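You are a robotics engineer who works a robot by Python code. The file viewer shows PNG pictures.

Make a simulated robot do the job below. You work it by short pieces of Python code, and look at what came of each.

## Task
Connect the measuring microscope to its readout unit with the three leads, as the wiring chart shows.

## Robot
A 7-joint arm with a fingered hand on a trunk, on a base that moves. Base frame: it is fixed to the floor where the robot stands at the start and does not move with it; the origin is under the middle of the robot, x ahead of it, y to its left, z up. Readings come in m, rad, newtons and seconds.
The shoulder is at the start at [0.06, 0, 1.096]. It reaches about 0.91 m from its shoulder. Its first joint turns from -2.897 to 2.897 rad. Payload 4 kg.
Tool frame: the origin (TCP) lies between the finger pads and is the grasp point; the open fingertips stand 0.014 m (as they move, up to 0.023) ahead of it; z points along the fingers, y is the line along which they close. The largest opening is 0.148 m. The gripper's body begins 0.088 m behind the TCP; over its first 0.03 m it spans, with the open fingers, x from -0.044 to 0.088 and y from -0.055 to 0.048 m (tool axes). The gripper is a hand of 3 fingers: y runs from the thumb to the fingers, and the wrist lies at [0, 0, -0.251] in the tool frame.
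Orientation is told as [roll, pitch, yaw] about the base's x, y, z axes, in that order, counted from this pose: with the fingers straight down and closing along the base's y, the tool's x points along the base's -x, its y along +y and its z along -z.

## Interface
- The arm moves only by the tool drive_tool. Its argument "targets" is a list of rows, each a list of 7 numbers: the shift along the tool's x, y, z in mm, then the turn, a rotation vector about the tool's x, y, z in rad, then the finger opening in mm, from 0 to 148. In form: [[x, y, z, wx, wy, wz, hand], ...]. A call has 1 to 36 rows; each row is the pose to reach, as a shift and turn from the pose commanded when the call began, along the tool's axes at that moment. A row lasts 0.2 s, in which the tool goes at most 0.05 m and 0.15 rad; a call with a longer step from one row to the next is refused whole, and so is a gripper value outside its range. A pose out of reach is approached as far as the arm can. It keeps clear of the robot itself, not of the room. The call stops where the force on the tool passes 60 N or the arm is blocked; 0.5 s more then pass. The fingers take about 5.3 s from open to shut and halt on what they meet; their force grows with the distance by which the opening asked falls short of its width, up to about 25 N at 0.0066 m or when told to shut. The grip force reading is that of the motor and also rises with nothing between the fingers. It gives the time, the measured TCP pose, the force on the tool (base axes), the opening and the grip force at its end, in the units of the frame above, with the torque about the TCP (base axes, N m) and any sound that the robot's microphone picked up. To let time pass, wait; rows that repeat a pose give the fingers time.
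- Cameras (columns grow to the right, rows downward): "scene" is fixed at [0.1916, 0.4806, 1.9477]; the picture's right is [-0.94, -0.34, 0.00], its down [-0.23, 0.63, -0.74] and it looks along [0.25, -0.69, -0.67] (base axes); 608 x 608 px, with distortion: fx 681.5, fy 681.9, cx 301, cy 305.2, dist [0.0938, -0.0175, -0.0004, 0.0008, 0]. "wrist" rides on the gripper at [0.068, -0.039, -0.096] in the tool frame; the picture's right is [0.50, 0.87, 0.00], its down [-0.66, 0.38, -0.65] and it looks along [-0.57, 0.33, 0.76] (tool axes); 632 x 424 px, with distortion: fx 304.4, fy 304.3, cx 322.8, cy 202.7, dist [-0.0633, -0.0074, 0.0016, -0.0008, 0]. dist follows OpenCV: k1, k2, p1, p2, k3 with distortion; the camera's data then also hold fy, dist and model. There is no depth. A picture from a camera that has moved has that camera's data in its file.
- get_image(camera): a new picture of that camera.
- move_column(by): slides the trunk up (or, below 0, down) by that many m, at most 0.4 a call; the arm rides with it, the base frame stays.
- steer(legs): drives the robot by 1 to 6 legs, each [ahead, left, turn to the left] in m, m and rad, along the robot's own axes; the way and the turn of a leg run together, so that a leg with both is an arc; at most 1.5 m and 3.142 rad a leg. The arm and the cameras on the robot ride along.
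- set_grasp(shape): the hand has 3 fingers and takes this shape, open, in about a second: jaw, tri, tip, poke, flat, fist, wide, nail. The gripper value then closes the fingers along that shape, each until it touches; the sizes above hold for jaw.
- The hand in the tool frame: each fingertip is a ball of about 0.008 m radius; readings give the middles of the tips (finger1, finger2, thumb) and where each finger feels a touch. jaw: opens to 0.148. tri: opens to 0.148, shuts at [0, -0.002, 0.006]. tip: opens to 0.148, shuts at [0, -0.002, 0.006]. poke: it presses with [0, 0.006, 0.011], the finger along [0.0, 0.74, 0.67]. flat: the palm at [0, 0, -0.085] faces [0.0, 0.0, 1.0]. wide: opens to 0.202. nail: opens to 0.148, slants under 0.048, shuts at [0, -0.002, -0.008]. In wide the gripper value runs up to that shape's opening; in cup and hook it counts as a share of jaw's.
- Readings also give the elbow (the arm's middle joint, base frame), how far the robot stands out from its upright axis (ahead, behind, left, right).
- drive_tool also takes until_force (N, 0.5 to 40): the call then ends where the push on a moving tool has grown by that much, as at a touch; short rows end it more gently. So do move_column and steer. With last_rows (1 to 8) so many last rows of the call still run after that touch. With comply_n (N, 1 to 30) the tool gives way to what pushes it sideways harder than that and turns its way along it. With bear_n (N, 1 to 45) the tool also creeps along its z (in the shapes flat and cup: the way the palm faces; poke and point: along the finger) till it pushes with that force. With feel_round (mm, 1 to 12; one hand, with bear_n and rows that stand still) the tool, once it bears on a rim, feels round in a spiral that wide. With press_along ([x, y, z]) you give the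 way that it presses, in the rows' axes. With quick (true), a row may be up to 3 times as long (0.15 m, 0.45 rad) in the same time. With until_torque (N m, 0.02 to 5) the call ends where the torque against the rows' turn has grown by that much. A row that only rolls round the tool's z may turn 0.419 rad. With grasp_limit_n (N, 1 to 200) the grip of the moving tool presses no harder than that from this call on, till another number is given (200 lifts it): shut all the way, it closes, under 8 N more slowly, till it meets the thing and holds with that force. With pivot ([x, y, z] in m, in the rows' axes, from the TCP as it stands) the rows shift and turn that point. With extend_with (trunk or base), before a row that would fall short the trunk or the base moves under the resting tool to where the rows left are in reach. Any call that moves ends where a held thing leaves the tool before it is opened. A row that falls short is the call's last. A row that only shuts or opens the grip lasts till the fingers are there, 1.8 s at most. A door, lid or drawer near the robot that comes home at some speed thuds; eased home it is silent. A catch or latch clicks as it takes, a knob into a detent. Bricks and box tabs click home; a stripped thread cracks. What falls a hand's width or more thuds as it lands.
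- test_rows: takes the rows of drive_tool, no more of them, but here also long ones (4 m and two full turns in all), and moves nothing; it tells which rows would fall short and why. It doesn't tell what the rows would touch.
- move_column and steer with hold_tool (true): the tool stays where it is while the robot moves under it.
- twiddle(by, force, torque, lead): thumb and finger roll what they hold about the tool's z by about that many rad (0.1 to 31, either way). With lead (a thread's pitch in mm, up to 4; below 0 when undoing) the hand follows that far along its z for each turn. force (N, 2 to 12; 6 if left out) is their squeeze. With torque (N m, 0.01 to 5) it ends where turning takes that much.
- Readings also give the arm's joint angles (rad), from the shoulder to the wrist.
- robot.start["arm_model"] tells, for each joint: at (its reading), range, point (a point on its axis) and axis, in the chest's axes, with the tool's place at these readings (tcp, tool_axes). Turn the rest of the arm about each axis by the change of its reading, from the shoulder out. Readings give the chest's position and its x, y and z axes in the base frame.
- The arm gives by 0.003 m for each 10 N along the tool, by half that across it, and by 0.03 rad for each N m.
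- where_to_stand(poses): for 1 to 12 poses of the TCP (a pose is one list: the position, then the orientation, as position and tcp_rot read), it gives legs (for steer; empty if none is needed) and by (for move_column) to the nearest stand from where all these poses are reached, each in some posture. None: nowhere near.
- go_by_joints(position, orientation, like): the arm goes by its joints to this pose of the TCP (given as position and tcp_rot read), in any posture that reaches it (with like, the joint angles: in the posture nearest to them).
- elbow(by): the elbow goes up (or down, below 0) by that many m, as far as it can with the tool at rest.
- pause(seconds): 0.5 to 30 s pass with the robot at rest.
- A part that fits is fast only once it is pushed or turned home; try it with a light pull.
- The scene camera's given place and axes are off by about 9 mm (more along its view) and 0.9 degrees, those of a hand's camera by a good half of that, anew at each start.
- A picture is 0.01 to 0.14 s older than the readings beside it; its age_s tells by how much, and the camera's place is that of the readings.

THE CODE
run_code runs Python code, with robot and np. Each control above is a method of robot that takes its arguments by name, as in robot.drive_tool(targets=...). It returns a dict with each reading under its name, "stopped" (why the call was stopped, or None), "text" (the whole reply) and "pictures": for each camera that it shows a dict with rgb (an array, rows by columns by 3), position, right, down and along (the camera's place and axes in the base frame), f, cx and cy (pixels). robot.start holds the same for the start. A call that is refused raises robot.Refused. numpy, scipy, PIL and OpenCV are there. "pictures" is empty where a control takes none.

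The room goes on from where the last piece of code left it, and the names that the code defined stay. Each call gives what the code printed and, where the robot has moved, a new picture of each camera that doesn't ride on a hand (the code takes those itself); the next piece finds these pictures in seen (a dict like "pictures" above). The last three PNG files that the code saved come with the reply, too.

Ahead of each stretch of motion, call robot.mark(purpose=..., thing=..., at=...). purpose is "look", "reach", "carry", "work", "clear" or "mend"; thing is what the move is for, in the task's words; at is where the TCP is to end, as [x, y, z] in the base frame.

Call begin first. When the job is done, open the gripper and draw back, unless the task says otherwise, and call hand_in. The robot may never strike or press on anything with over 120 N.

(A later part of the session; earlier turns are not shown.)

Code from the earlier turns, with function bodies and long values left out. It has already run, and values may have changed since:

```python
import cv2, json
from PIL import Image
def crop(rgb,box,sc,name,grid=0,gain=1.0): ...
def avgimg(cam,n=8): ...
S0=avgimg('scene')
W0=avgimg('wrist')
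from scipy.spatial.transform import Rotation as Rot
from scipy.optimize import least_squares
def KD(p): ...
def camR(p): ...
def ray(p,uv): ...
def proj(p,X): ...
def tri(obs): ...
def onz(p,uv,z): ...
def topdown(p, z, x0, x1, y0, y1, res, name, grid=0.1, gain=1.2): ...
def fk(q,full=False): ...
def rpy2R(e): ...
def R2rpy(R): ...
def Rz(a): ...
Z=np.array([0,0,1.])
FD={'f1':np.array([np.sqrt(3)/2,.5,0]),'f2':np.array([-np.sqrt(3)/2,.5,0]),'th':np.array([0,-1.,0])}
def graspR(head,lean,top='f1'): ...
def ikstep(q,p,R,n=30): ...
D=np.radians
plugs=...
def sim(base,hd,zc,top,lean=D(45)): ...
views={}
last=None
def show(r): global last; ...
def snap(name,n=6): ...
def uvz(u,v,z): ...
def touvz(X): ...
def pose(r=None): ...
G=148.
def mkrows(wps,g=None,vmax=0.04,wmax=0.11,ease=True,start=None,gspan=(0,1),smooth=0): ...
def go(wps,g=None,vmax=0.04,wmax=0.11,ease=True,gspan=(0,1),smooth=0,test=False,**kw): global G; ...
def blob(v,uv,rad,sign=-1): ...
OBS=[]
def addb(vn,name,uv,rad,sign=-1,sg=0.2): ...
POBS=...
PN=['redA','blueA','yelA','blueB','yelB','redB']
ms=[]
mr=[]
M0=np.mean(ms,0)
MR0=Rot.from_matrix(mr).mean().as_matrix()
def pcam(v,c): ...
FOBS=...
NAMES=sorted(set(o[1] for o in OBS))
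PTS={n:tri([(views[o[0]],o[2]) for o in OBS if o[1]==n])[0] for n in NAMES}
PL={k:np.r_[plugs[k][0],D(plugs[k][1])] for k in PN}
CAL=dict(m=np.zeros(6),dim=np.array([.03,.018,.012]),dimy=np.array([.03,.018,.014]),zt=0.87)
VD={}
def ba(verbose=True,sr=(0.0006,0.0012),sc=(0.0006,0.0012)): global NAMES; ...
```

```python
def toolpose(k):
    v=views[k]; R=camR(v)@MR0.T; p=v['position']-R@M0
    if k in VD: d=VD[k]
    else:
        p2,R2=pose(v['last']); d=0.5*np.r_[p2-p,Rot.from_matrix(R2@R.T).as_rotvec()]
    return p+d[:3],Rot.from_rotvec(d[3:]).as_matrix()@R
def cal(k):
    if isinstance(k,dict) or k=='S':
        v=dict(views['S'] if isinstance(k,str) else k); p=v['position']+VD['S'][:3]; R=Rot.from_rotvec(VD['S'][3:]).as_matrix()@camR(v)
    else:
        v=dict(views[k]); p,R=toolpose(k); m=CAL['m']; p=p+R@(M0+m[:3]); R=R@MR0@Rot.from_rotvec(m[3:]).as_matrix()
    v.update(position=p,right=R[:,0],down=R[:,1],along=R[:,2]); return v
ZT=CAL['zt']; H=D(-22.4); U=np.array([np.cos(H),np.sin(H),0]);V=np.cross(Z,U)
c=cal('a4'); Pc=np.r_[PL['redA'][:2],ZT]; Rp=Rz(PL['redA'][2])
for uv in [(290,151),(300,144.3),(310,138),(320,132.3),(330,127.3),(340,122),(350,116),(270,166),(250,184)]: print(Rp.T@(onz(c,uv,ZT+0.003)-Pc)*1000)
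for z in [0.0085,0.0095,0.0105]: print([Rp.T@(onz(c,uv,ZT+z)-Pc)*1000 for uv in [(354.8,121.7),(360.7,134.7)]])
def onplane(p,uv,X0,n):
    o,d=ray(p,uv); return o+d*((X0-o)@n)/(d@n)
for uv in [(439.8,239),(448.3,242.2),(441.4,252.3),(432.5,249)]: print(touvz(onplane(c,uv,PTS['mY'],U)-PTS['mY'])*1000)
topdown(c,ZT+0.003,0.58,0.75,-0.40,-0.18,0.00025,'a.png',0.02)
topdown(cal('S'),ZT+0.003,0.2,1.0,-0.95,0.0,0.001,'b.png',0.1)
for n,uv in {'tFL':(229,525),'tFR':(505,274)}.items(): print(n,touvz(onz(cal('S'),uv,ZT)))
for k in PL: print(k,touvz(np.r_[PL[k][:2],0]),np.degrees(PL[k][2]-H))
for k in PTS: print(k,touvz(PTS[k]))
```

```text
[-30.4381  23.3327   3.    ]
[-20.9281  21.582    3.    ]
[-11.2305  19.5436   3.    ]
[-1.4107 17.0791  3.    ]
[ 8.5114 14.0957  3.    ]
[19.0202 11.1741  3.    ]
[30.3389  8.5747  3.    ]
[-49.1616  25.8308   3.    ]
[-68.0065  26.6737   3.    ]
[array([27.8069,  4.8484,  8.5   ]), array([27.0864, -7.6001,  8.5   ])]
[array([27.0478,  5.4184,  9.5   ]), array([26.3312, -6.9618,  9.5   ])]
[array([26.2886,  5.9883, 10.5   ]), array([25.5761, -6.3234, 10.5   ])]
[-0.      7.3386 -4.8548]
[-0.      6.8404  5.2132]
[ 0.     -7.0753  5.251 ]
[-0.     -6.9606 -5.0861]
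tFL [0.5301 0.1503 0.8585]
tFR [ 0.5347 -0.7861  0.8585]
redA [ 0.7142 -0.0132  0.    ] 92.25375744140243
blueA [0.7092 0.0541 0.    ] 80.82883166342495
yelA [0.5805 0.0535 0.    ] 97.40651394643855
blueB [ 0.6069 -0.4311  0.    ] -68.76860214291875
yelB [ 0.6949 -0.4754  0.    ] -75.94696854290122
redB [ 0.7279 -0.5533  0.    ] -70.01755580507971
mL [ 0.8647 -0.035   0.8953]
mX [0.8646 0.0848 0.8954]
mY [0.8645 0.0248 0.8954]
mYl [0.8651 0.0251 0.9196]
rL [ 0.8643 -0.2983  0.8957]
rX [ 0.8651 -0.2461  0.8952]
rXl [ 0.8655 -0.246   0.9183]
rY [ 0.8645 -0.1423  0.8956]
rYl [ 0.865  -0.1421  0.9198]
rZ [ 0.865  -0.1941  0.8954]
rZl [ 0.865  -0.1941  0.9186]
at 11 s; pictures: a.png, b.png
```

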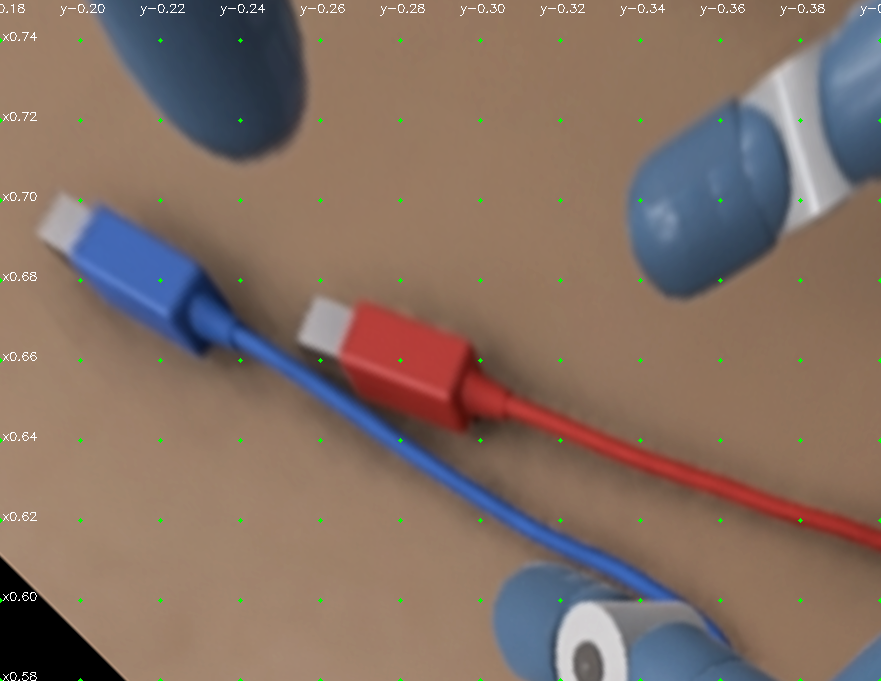

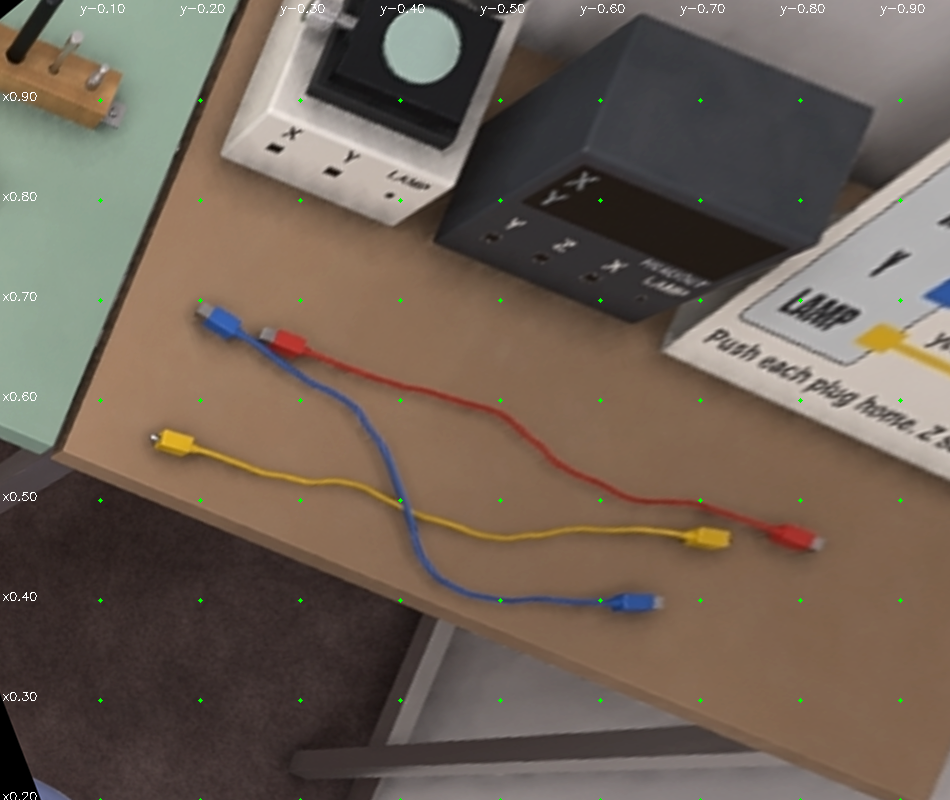

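```python
LEAN=D(60); RP=0.0175
PINCH=-0.5*RP*FD['f1']+0.006*Z   # pinch axis in the tool frame
def grasp_pose(pl,back=0.0083,h=0.008):
    R=graspR(pl[2],LEAN); a=Rz(pl[2])[:,0]
    return np.r_[pl[:2],ZT+h]-a*back-R@PINCH,R,a
pg,Rg,a=grasp_pose(PL['blueA'])
go([(pg+Z*0.022-a*0.004,Rg)],test=True)
robot.mark(purpose='reach',thing='blue lead, microscope plug',at=pg.tolist())
r=go([(pg+Z*0.022-a*0.004,Rg)],g=28,vmax=0.025,gspan=(0,0.8)); print(r['fingertips'],pg+Z*0.022-a*0.004,R2rpy(Rg))
v=snap('b1'); crop(v['rgb'],(0,0,632,424),2,'a.png',50,1.2); crop(v['rgb'],(240,110,400,250),8,'b.png',10,1.3)
```

```text
6 every row is in reach
fingertips at the last pose, as now bent (base frame): [[0.682, -0.211, 0.928], [0.695, -0.251, 0.88], [0.639, -0.217, 0.879]]
stop None t 13.1 p [0.6686, -0.2313, 0.8984] rot [0.72, 0.848, -1.259] F [0.4, 0.2, -0.9] T [-0.02, 0.02, -0.03] w 0.0296 gf 0.0 q [-0.328, 0.559, -0.374, 1.684, 1.379, 1.271, -1.084]
[[0.0168, 0.0092, 0.004], [-0.0163, 0.0099, 0.0041], [-0.0002, -0.0205, 0.0049]] [ 0.6694 -0.2314  0.899 ] [ 0.7137  0.8481 -1.2647]
at 13 s; pictures: scene, a.png, b.png
```

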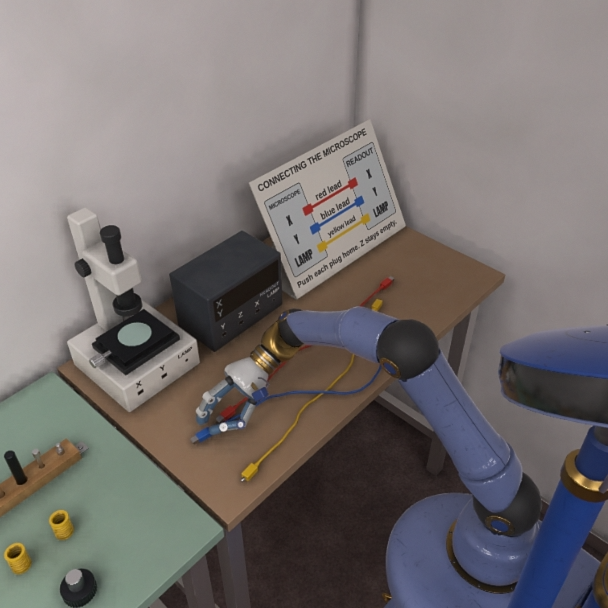

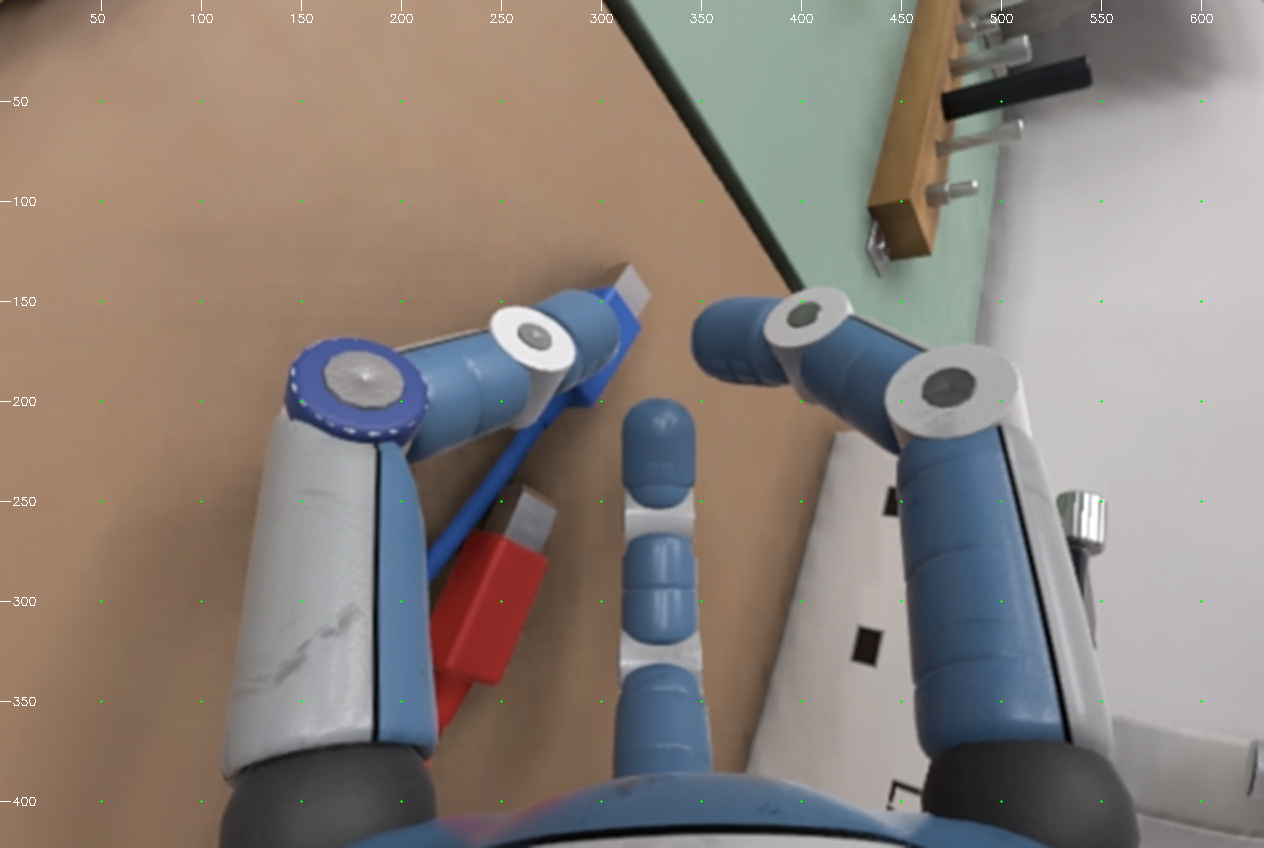

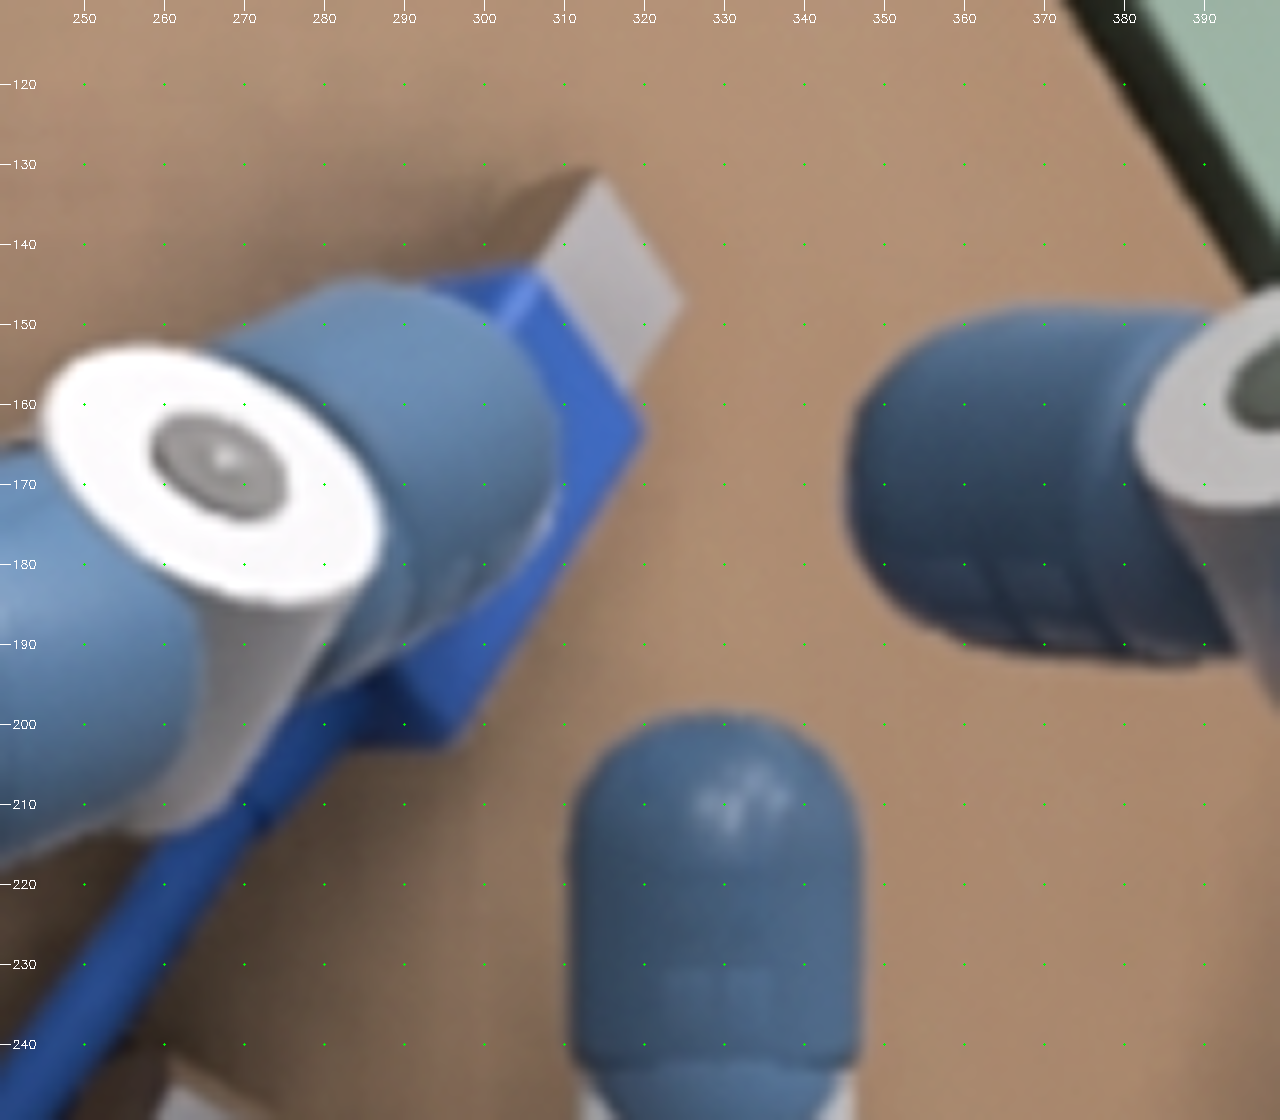

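```python
from scipy.ndimage import map_coordinates, gaussian_filter
addb('b1','mY',(433.5,323),13)
POBS+=[('b1','blueA',(1,1,1),(306.3,142),.5),('b1','blueA',(1,-1,1),(320.8,163.2),.5),('b1','blueA',(-1,-1,1),(296.2,203.5),.5)]
def wire(dim,sh):
    L,W,Hh=np.array(dim)/2; E=[]
    for (x0,x1,w,h) in [(-L,L,W,Hh),(L,L+sh[0],sh[1]/2,sh[2]/2)]:
        for s in (-1,1):
            for t in (-1,1): E.append(([x0,s*w,t*h],[x1,s*w,t*h]))
            for x in (x0,x1): E.append(([x,-w,s*h],[x,w,s*h])); E.append(([x,s*w,-h],[x,s*w,h]))
    return np.array(E)
SH=np.array([0.011,0.012,0.008])
def overlay(c,box,sc,name,segs=(),pts=(),gain=1.4,grid=10):
    b=crop(c['rgb'],box,sc,None,grid,gain)
    f=lambda X: tuple(int(round(t*16)) for t in ((proj(c,X)[0]-box[:2]+.5)*sc-.5))
    for A,B in segs: cv2.line(b,f(A),f(B),(0,255,0),1,cv2.LINE_AA,4)
    for X in pts: cv2.circle(b,f(X),48,(255,0,255),-1,cv2.LINE_AA,4)
    if name: Image.fromarray(b).save(name)
    return b
def plugsegs(p,R,y=False): return wire(CAL['dim'],SH if not y else SHY)@R.T+p
c=cal('b1'); tp,tR=toolpose('b1')
for n,uv in {'f1':(367,169.5),'th':(287.5,166)}.items():
    X=tR.T@(onplane(c,uv,tp,tR@np.cross(Z,FD[n]))-tp); print(n,X@FD[n],X[2])
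segs=np.concatenate([plugsegs(np.r_[PL[k][:2],ZT+CAL['dim'][2]/2],Rz(PL[k][2])) for k in ['blueA','redA']])
overlay(c,(200,120,340,370),6,'a.png',segs)
crop(c['rgb'],(205,230,295,360),10,'b.png',10,1.6)
print(proj(c,PTS['mY']),OBS[-1])
```

```text
f1 0.01805424931225914 0.003553325258012235
th 0.020181277900286888 0.004493101540040908
[[431.7551 323.8034]] ('b1', 'mY', array([433.0091, 322.7068]), 0.2)
at 13 s; pictures: a.png, b.png
```

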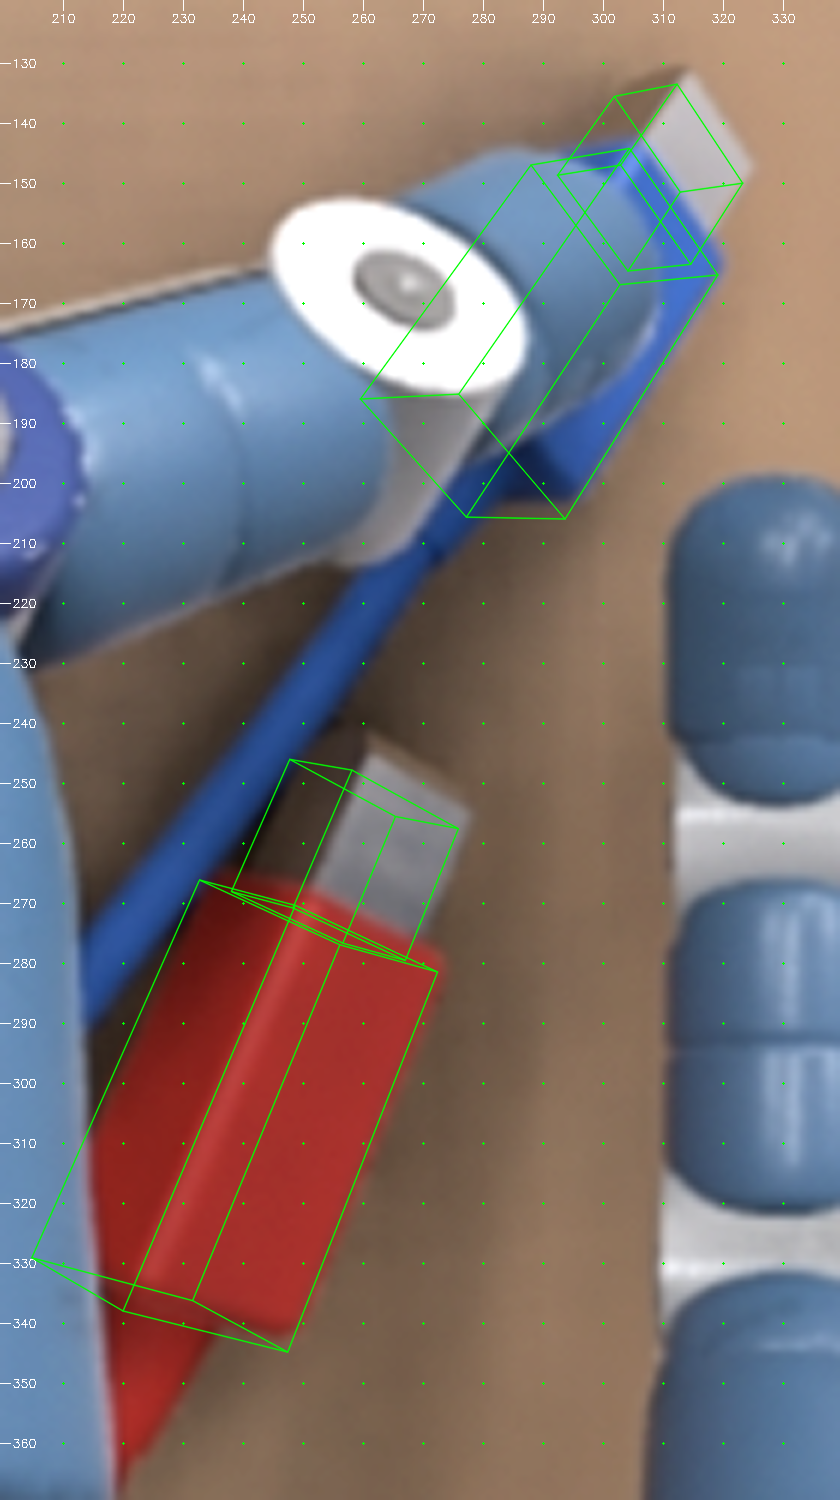

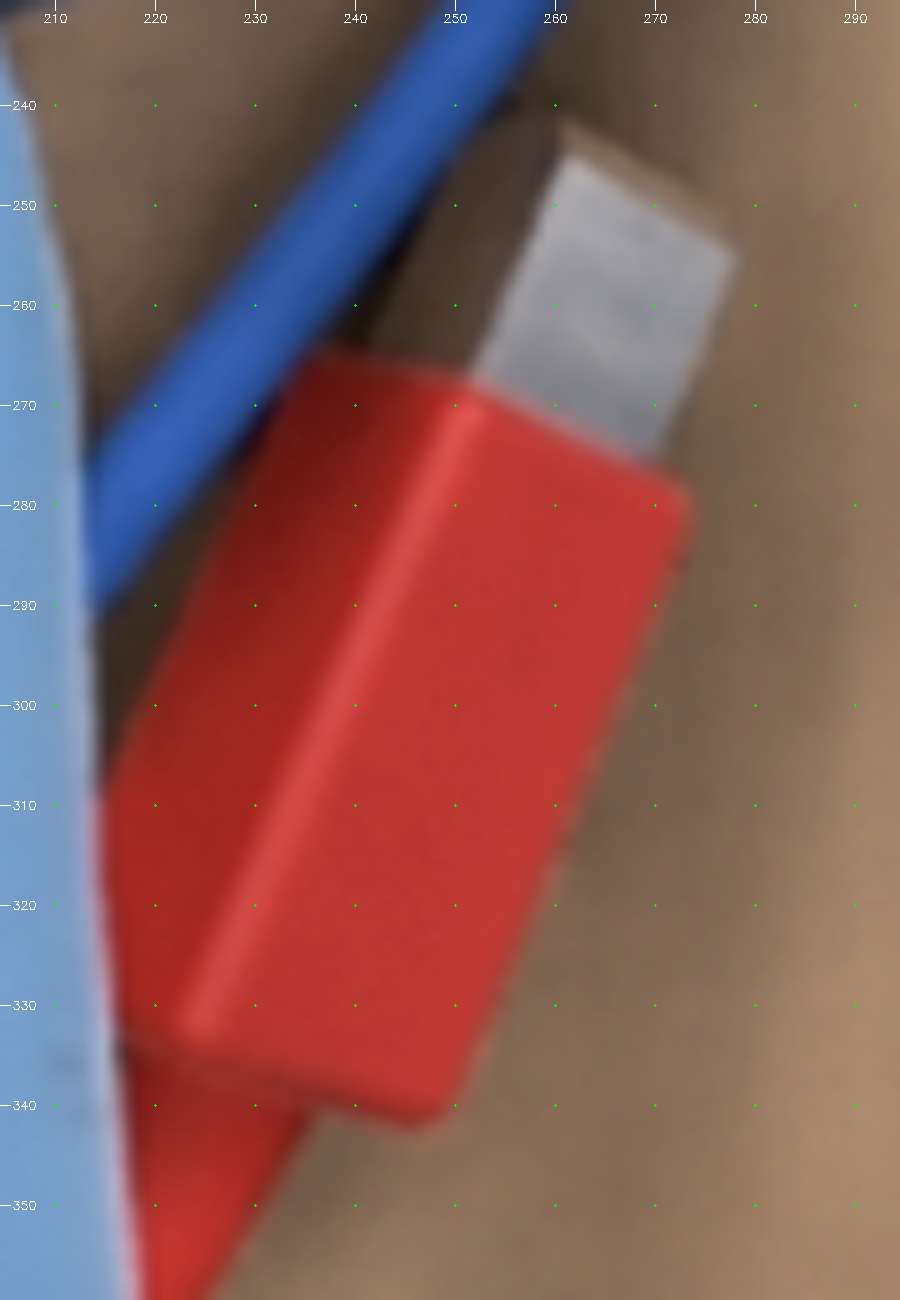

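```python
POBS+=[('b1','redA',(1,1,1),(251.3,266.8),.5),('b1','redA',(1,-1,1),(274.8,278.6),.5),('b1','redA',(-1,-1,1),(249,342),.6),('b1','redA',(-1,1,1),(222.3,334.7),.6),('b1','redA',(1,1,-1),(234.8,263.3),.6)]
ba(); ZT=CAL['zt']
def go(wps,g=None,vmax=0.04,wmax=0.11,ease=True,gspan=(0,1),smooth=0,test=False,start=None,extra=0,**kw):
    global G
    rows=mkrows(wps,g,vmax,wmax,ease,start,gspan,smooth); rows+=[rows[-1]]*extra
    if test:
        print(len(rows),robot.test_rows(targets=rows)['text']); return
    r=robot.drive_tool(targets=rows,**kw); G=rows[-1][6]; show(r)
    print('  tips',r['fingertips'],{k:v for k,v in r.items() if k not in robot.start and not k.startswith('joints allow')}); return r
PINCH=-0.5*RP*FD['f1']+0.0045*Z
pg,Rg,a=grasp_pose(PL['blueA']); print(pg)
r=go([(pg+Z*0.010,Rg),(pg-Z*0.001,Rg,0.002)],g=33,vmax=0.005,gspan=(0,0.01),ease=False,start=toolpose('b1'),until_force=2.5)
v=snap('b2'); c=cal('b2')
overlay(c,(240,110,400,250),8,'b.png',plugsegs(np.r_[PL['blueA'][:2],ZT+CAL['dim'][2]/2],Rz(PL['blueA'][2])))
tp,tR=toolpose('b2'); print((tp+np.array(r['fingertips'])@tR.T-np.r_[PL['blueA'][:2],ZT])@Rz(PL['blueA'][2])*1000)
```

```text
f [ 0.9223 -0.055 ]
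f [0.0179 0.149 ]
f [-0.2493 -0.6712]
f [ 0.4212 -0.1326]
f [-0.3285 -0.1788]
f [-0.9819 -0.4337]
cost 44.932882661503285 294 106
m [ 0.0024 -0.0055 -0.004  -0.0109  0.0035  0.0002] [0.0004 0.0004 0.0006 0.0009 0.0009 0.0014]
[0.0292 0.0152 0.0125] [0.0299 0.0152 0.0122] 0.8583457598545708 0.0007565372447197294
mL [ 0.7864 -0.3616  0.8956] [ 0.8649 -0.0347  0.8956] [0.0011 0.0005 0.0008]
mX [ 0.832  -0.2508  0.8958] [0.8648 0.0852 0.8958] [0.0012 0.0006 0.0008]
mY [ 0.8089 -0.3062  0.8959] [0.8646 0.0251 0.8959] [0.001  0.0005 0.0007]
mYl [ 0.8097 -0.3062  0.92  ] [0.8653 0.0255 0.92  ] [0.0011 0.0005 0.0007]
rL [ 0.6855 -0.605   0.896 ] [ 0.8644 -0.2981  0.896 ] [0.0011 0.0006 0.0009]
rX [ 0.7062 -0.557   0.8955] [ 0.8652 -0.2459  0.8955] [0.0011 0.0006 0.0009]
rXl [ 0.7065 -0.5571  0.9186] [ 0.8655 -0.2458  0.9186] [0.0011 0.0006 0.0008]
rY [ 0.7453 -0.4608  0.8958] [ 0.8647 -0.142   0.8958] [0.0011 0.0005 0.0008]
rYl [ 0.7458 -0.4608  0.9201] [ 0.8651 -0.1419  0.9201] [0.001  0.0005 0.0008]
rZ [ 0.726  -0.5089  0.8956] [ 0.8651 -0.1938  0.8956] [0.0011 0.0005 0.0008]
rZl [ 0.726  -0.5089  0.9188] [ 0.8651 -0.1939  0.9188] [0.001  0.0005 0.0008]
redA [ 0.6558 -0.2837] 69.55419670473125 [0.0008 0.0004 0.0068]
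blueA [ 0.6771 -0.2195] 58.57808519424424 [0.0008 0.0005 0.0088]
yelA [ 0.5575 -0.171 ] 75.00145622350851 [0.0009 0.0008 0.0175]
blueB [ 0.3969 -0.6298] -91.10429932343278 [0.0007 0.0006 0.012 ]
yelB [ 0.4614 -0.7043] -98.34854747803804 [0.0008 0.0007 0.0127]
redB [ 0.4622 -0.7888] -94.48387335692205 [0.0015 0.0012    nan]
S [ 0.0021  0.0093  0.0064 -0.0045 -0.0118  0.0124] None
a0 [ 0.0001 -0.0004  0.001  -0.0008 -0.001  -0.0001] [ 0.0001 -0.0003  0.0011 -0.0004  0.0001  0.001 ]
a1 [ 0.0001  0.001  -0.0004 -0.0001 -0.0005 -0.0005] [ 0.0003  0.0015 -0.0011 -0.0014  0.0004 -0.0018]
a2 [-0.0003  0.0002 -0.     -0.0008  0.0019  0.0001] [-0.0004  0.      0.0007 -0.0013  0.0019 -0.0013]
a3 [ 0.0005 -0.0004 -0.0001  0.0006 -0.002  -0.0005] [-0.0002 -0.0006 -0.0005  0.     -0.0028 -0.0008]
a4 [-0.0005  0.0007 -0.0003  0.0005 -0.0006 -0.0002] [-0.0003  0.0004 -0.0005  0.0001 -0.0018  0.0002]
b1 [-0.0009 -0.0011  0.      0.0008  0.0003 -0.0003] [-0.0014 -0.0009  0.0007  0.0017  0.0003 -0.0011]
[ 0.673  -0.2262  0.8762]
stop stopped in row 9: the force on the tool changed by as much as was asked; the commanded pose now lies on the row's line, as far along as the tool got t 15.3 p [0.6726, -0.2248, 0.8824] rot [0.707, 0.847, -1.271] F [0.0, 0.2, 2.1] T [0.06, 0.02, -0.02] w 0.0317 gf 0.0 q [-0.332, 0.586, -0.36, 1.686, 1.393, 1.25, -1.101]
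  tips [[0.0213, 0.012, 0.0059], [-0.0206, 0.0127, 0.0061], [0.0, -0.0242, 0.0063]] {'touch': [None, None, [-0.0048, -0.0261, 0.0155]], 'stopped in row 9': "the force on the tool changed by as much as was asked; the commanded pose now lies on the row's line, as far along as the tool got"}
[[ 10.0209   0.5416  42.1871]
 [ -7.9677 -20.868   10.9753]
 [ -7.9725  21.3902  10.4718]]
at 15 s; pictures: scene, b.png
```

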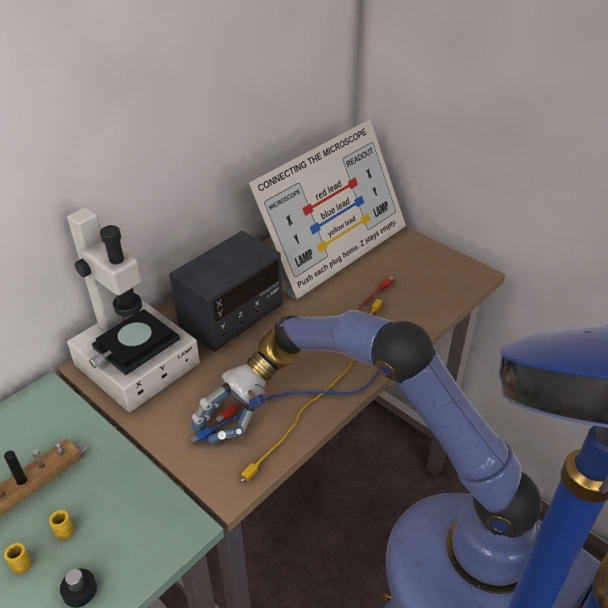

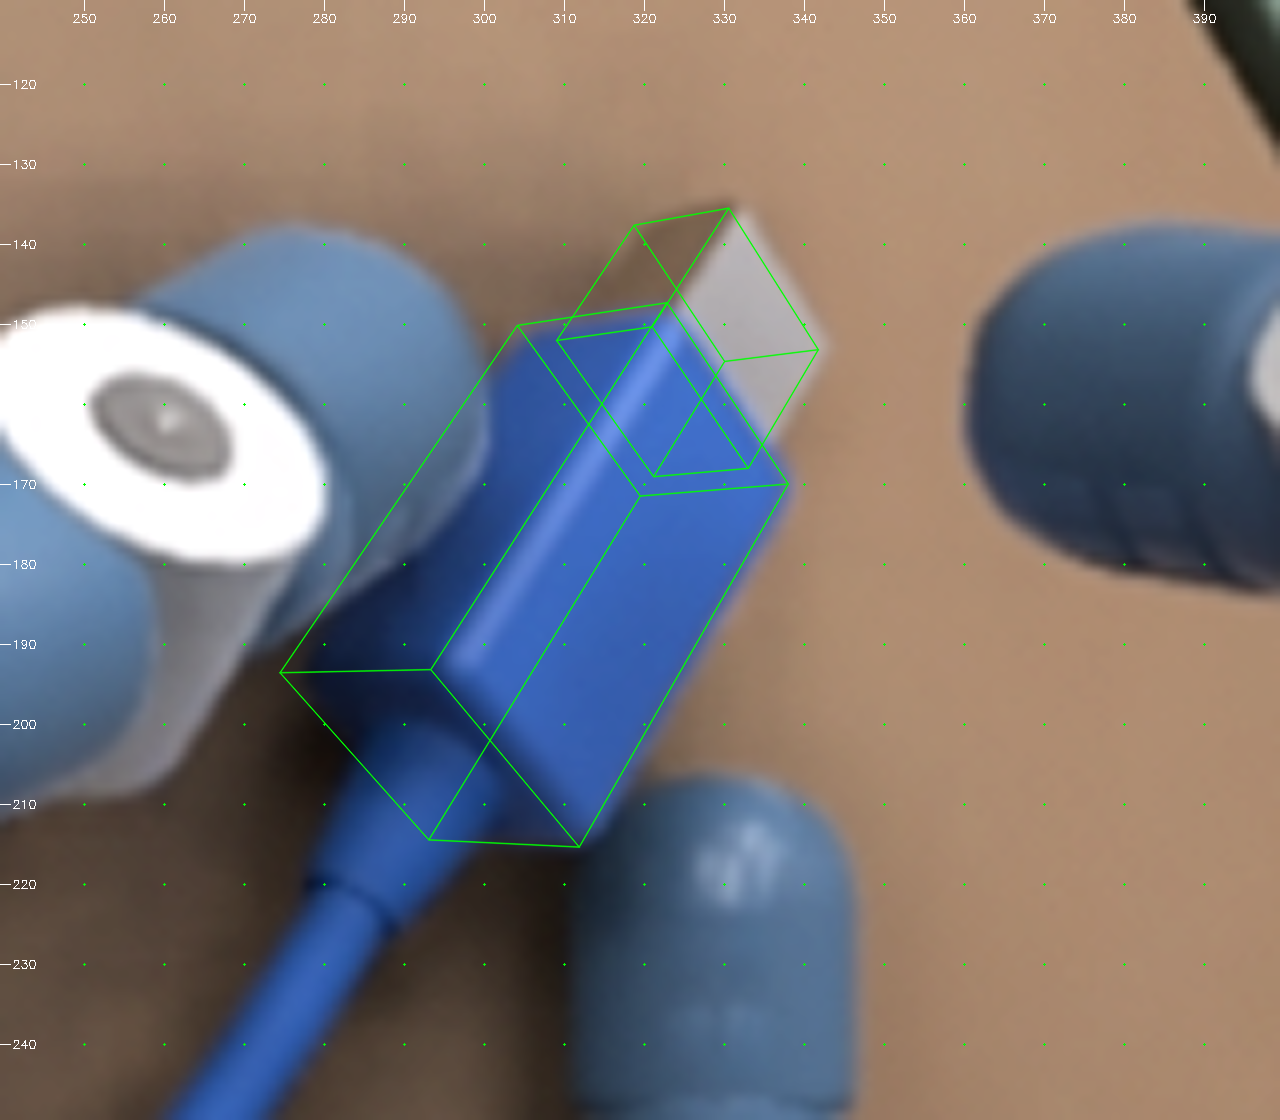

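```python
def rel(steps,**kw):
    # steps: list of (base shift in m, grip) or (shift, grip, base rotvec)
    global G
    p,R=pose(); rows=[[*map(float,R.T@np.array(s[0])*1000),*map(float,R.T@np.array(s[2]) if len(s)>2 else np.zeros(3)),float(s[1])] for s in steps]
    r=robot.drive_tool(targets=rows,**kw); G=rows[-1][6]; show(r)
    print('  tips',r['fingertips'],{k:v for k,v in r.items() if k not in robot.start and not k.startswith('joints allow') and not k.startswith('stopped')}); return r
b=-a*0.0007
r=rel([(b-Z*0.001,28),(b-Z*0.002,23),(b-Z*0.003,18),(b-Z*0.0033,13),(b-Z*0.0033,4)])
v=snap('b3'); c=cal('b3')
overlay(c,(240,110,400,250),8,'b.png',plugsegs(np.r_[PL['blueA'][:2],ZT+CAL['dim'][2]/2],Rz(PL['blueA'][2])))
tp,tR=toolpose('b3'); print((tp+np.array(r['fingertips'])@tR.T-np.r_[PL['blueA'][:2],ZT])@Rz(PL['blueA'][2])*1000)
```

```text
stop None t 17.6 p [0.6734, -0.2269, 0.8792] rot [0.708, 0.849, -1.268] F [0.0, -0.8, 3.5] T [0.03, -0.01, -0.02] w 0.0199 gf 24.0 q [-0.328, 0.592, -0.358, 1.689, 1.398, 1.246, -1.112]
  tips [[0.0023, 0.0016, -0.0022], [-0.0117, 0.0083, 0.0025], [0.0007, -0.0132, 0.0042]] {'touch': [[-0.0032, 0.0028, 0.0067], [-0.0106, 0.0053, 0.0028], [-0.0024, -0.01, 0.0046]]}
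[[ -8.0255  -1.0622  23.8767]
 [ -8.3931 -13.8378  13.8954]
 [ -6.8723  10.9805  13.097 ]]
at 18 s; pictures: scene, b.png
```

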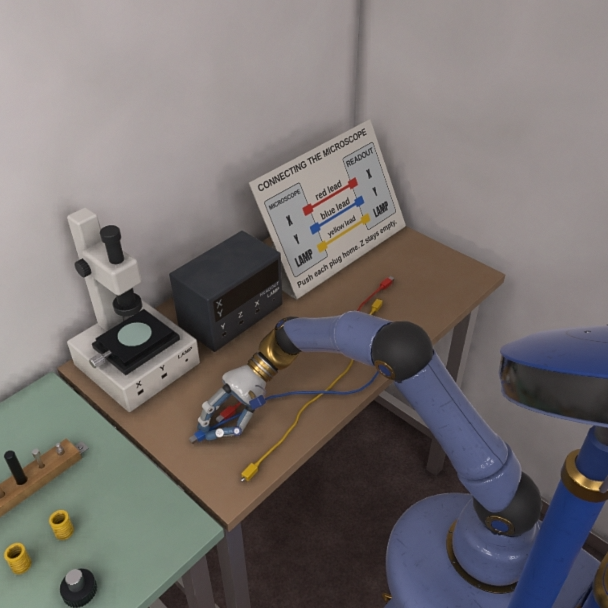

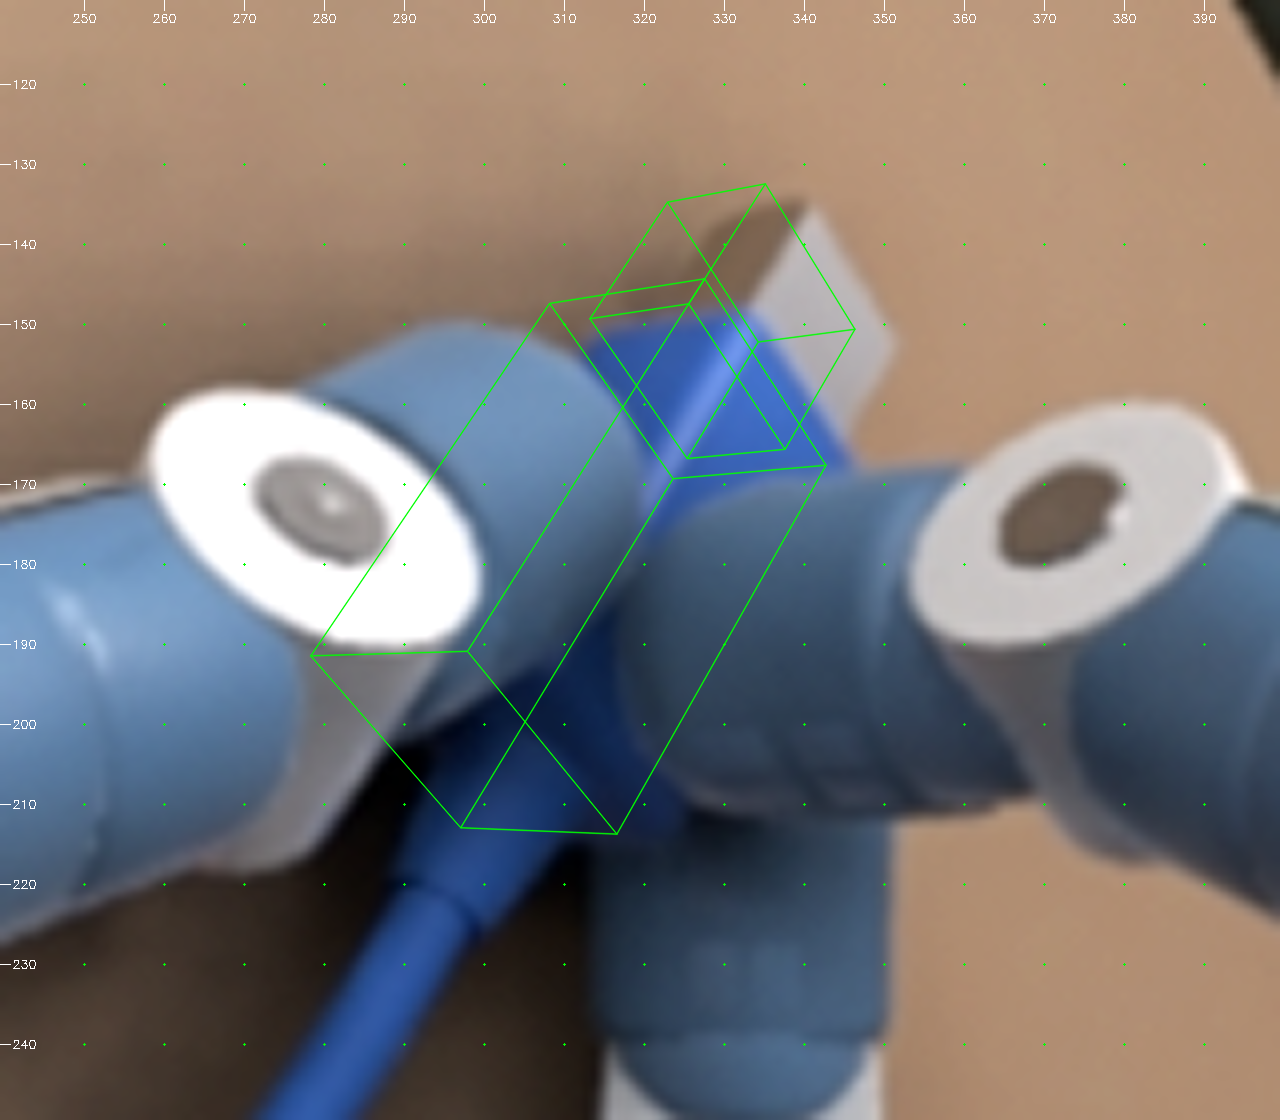

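```python
def mount():
    m=CAL['m']; return M0+m[:3],MR0@Rot.from_rotvec(m[3:]).as_matrix()
RT=graspR(0,LEAN)   # tool -> level hand frame (x ahead, y left, z up), origin TCP
def handcam(k):
    M,MR=mount(); v=dict(views[k]); R=RT@MR; v.update(position=RT@M,right=R[:,0],down=R[:,1],along=R[:,2]); return v
for k,L in {'b1':[('f1',(473.5,193)),('f1',(401.5,157)),('th',(181,189)),('th',(266.8,167.8))],'b3':[('f1',(372,173.7)),('th',(279.6,173.2))]}.items():
    c=handcam(k)
    for n,uv in L:
        nn=np.cross(Z,FD[n]); nn*=np.sign(nn@mount()[0])
        X=RT.T@onplane(c,uv,RT@nn*0.009,RT@nn); print(k,n,X@FD[n],X[2],'as lower finger',RT@(FD['th']*(X@FD[n])+Z*X[2])*1000)
print(np.array(last['fingertips'])@RT.T*1000, np.array(last['touch'])@RT.T*1000)
crop(views['b3']['rgb'],(0,0,632,424),2,'a.png',50,1.3)
Image.fromarray(np.hstack([crop(views['b2']['rgb'],(265,125,355,240),9,None,10,1.9),crop(views['b3']['rgb'],(275,125,365,240),9,None,10,1.9)])).save('b.png')
```

```text
b1 f1 0.04806569479542294 -0.0393883612453471 as lower finger [-46.1277  41.6261  -1.1189]
b1 f1 0.03362089826893312 -0.010997283124591434 as lower finger [-17.9292  29.1166  -9.0596]
b1 th 0.051138028242298884 -0.03967636135881171 as lower finger [-47.1452  44.2868  -2.3052]
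b1 th 0.03046516591712687 -0.015427898998471896 as lower finger [-20.9772  26.3836  -5.4779]
b3 f1 0.02208367413532176 -0.013020174635679876 as lower finger [-16.7967  19.125   -3.0524]
b3 th 0.02570064820168592 -0.015268950743214625 as lower finger [-19.6485  22.2574  -3.4942]
[[ -0.5093  -0.2356   3.5178]
 [ -0.8262 -13.038   -6.431 ]
 [  0.6404  11.7815  -7.2908]] [[ 5.1167 -4.0249 -4.5376]
 [-0.8401 -9.8899 -7.055 ]
 [ 0.4445  7.4603 -8.4301]]
at 18 s; pictures: a.png, b.png
```

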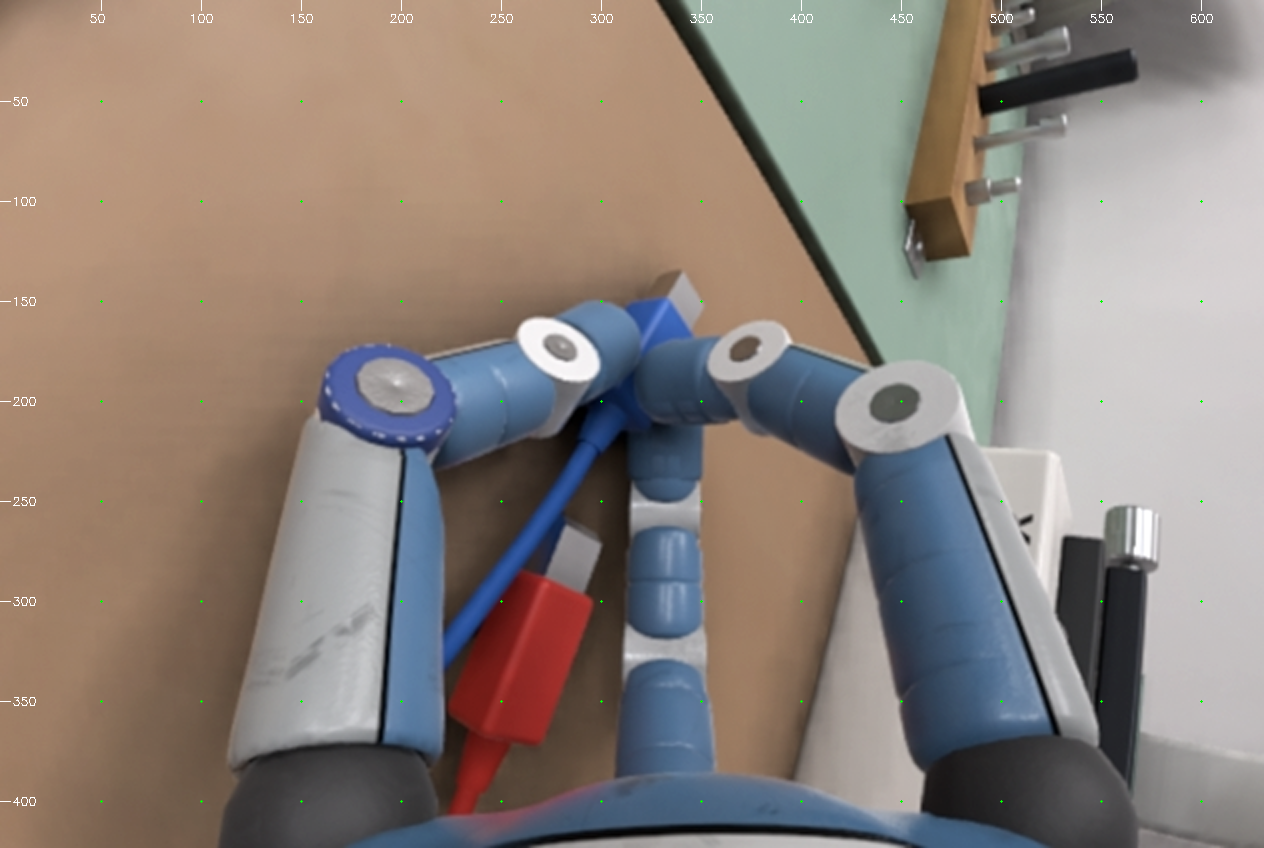

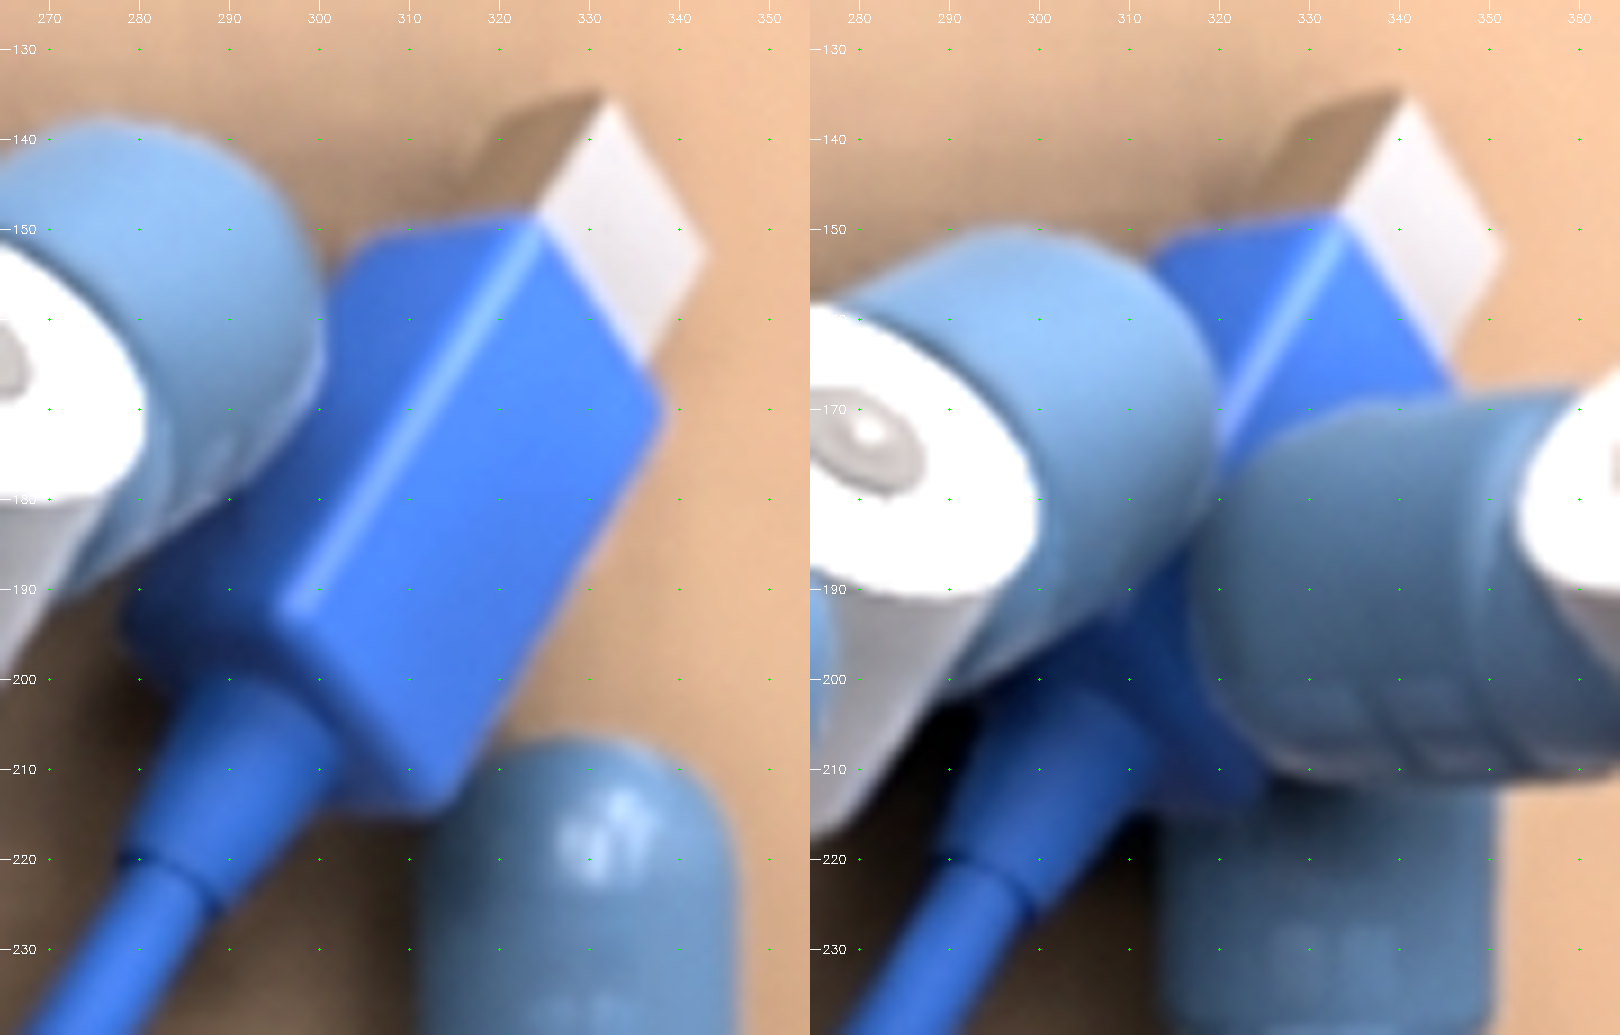

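```python
RI=graspR(H,LEAN)
nose0=np.array([0.034,-0.0005,-0.012])
p,R=pose()
pre=PTS['mY']-U*0.015-Rz(H)@nose0
wps=[(p+Z*0.035,R,0.012),(pre,RI,0.02)]
go(wps,test=True,wmax=0.1)
robot.mark(purpose='carry',thing='blue lead, to microscope Y',at=pre.tolist())
r=go(wps,wmax=0.1)
v=snap('b4'); crop(v['rgb'],(0,0,632,424),2,'a.png',50,1.2); crop(v['rgb'],(275,95,385,240),9,'b.png',10,1.3)
print(pre,R2rpy(RI),r['elbow'])
```

```text
20 every row is in reach
fingertips at the last pose, as now bent (base frame): [[0.762, -0.287, 0.91], [0.757, -0.299, 0.9], [0.767, -0.275, 0.899]]
stop None t 22.1 p [0.7616, -0.2857, 0.9077] rot [0.715, 0.85, -2.676] F [-1.1, 0.3, -0.8] T [0.02, 0.02, 0.0] w 0.0199 gf 24.8 q [-1.204, 0.665, -0.963, 1.766, 2.768, 0.002, -1.098]
  tips [[-0.0004, 0.0011, -0.0019], [-0.0131, 0.0082, 0.0028], [0.0007, -0.0132, 0.0042]] {'touch': [[-0.002, -0.0027, 0.0063], [-0.0097, 0.004, 0.0035], [-0.0023, -0.0095, 0.0039]]}
[ 0.7638 -0.2871  0.9079] [ 0.7137  0.8481 -2.6755] [0.2804, -0.1066, 1.1655]
at 22 s; pictures: scene, a.png, b.png
```

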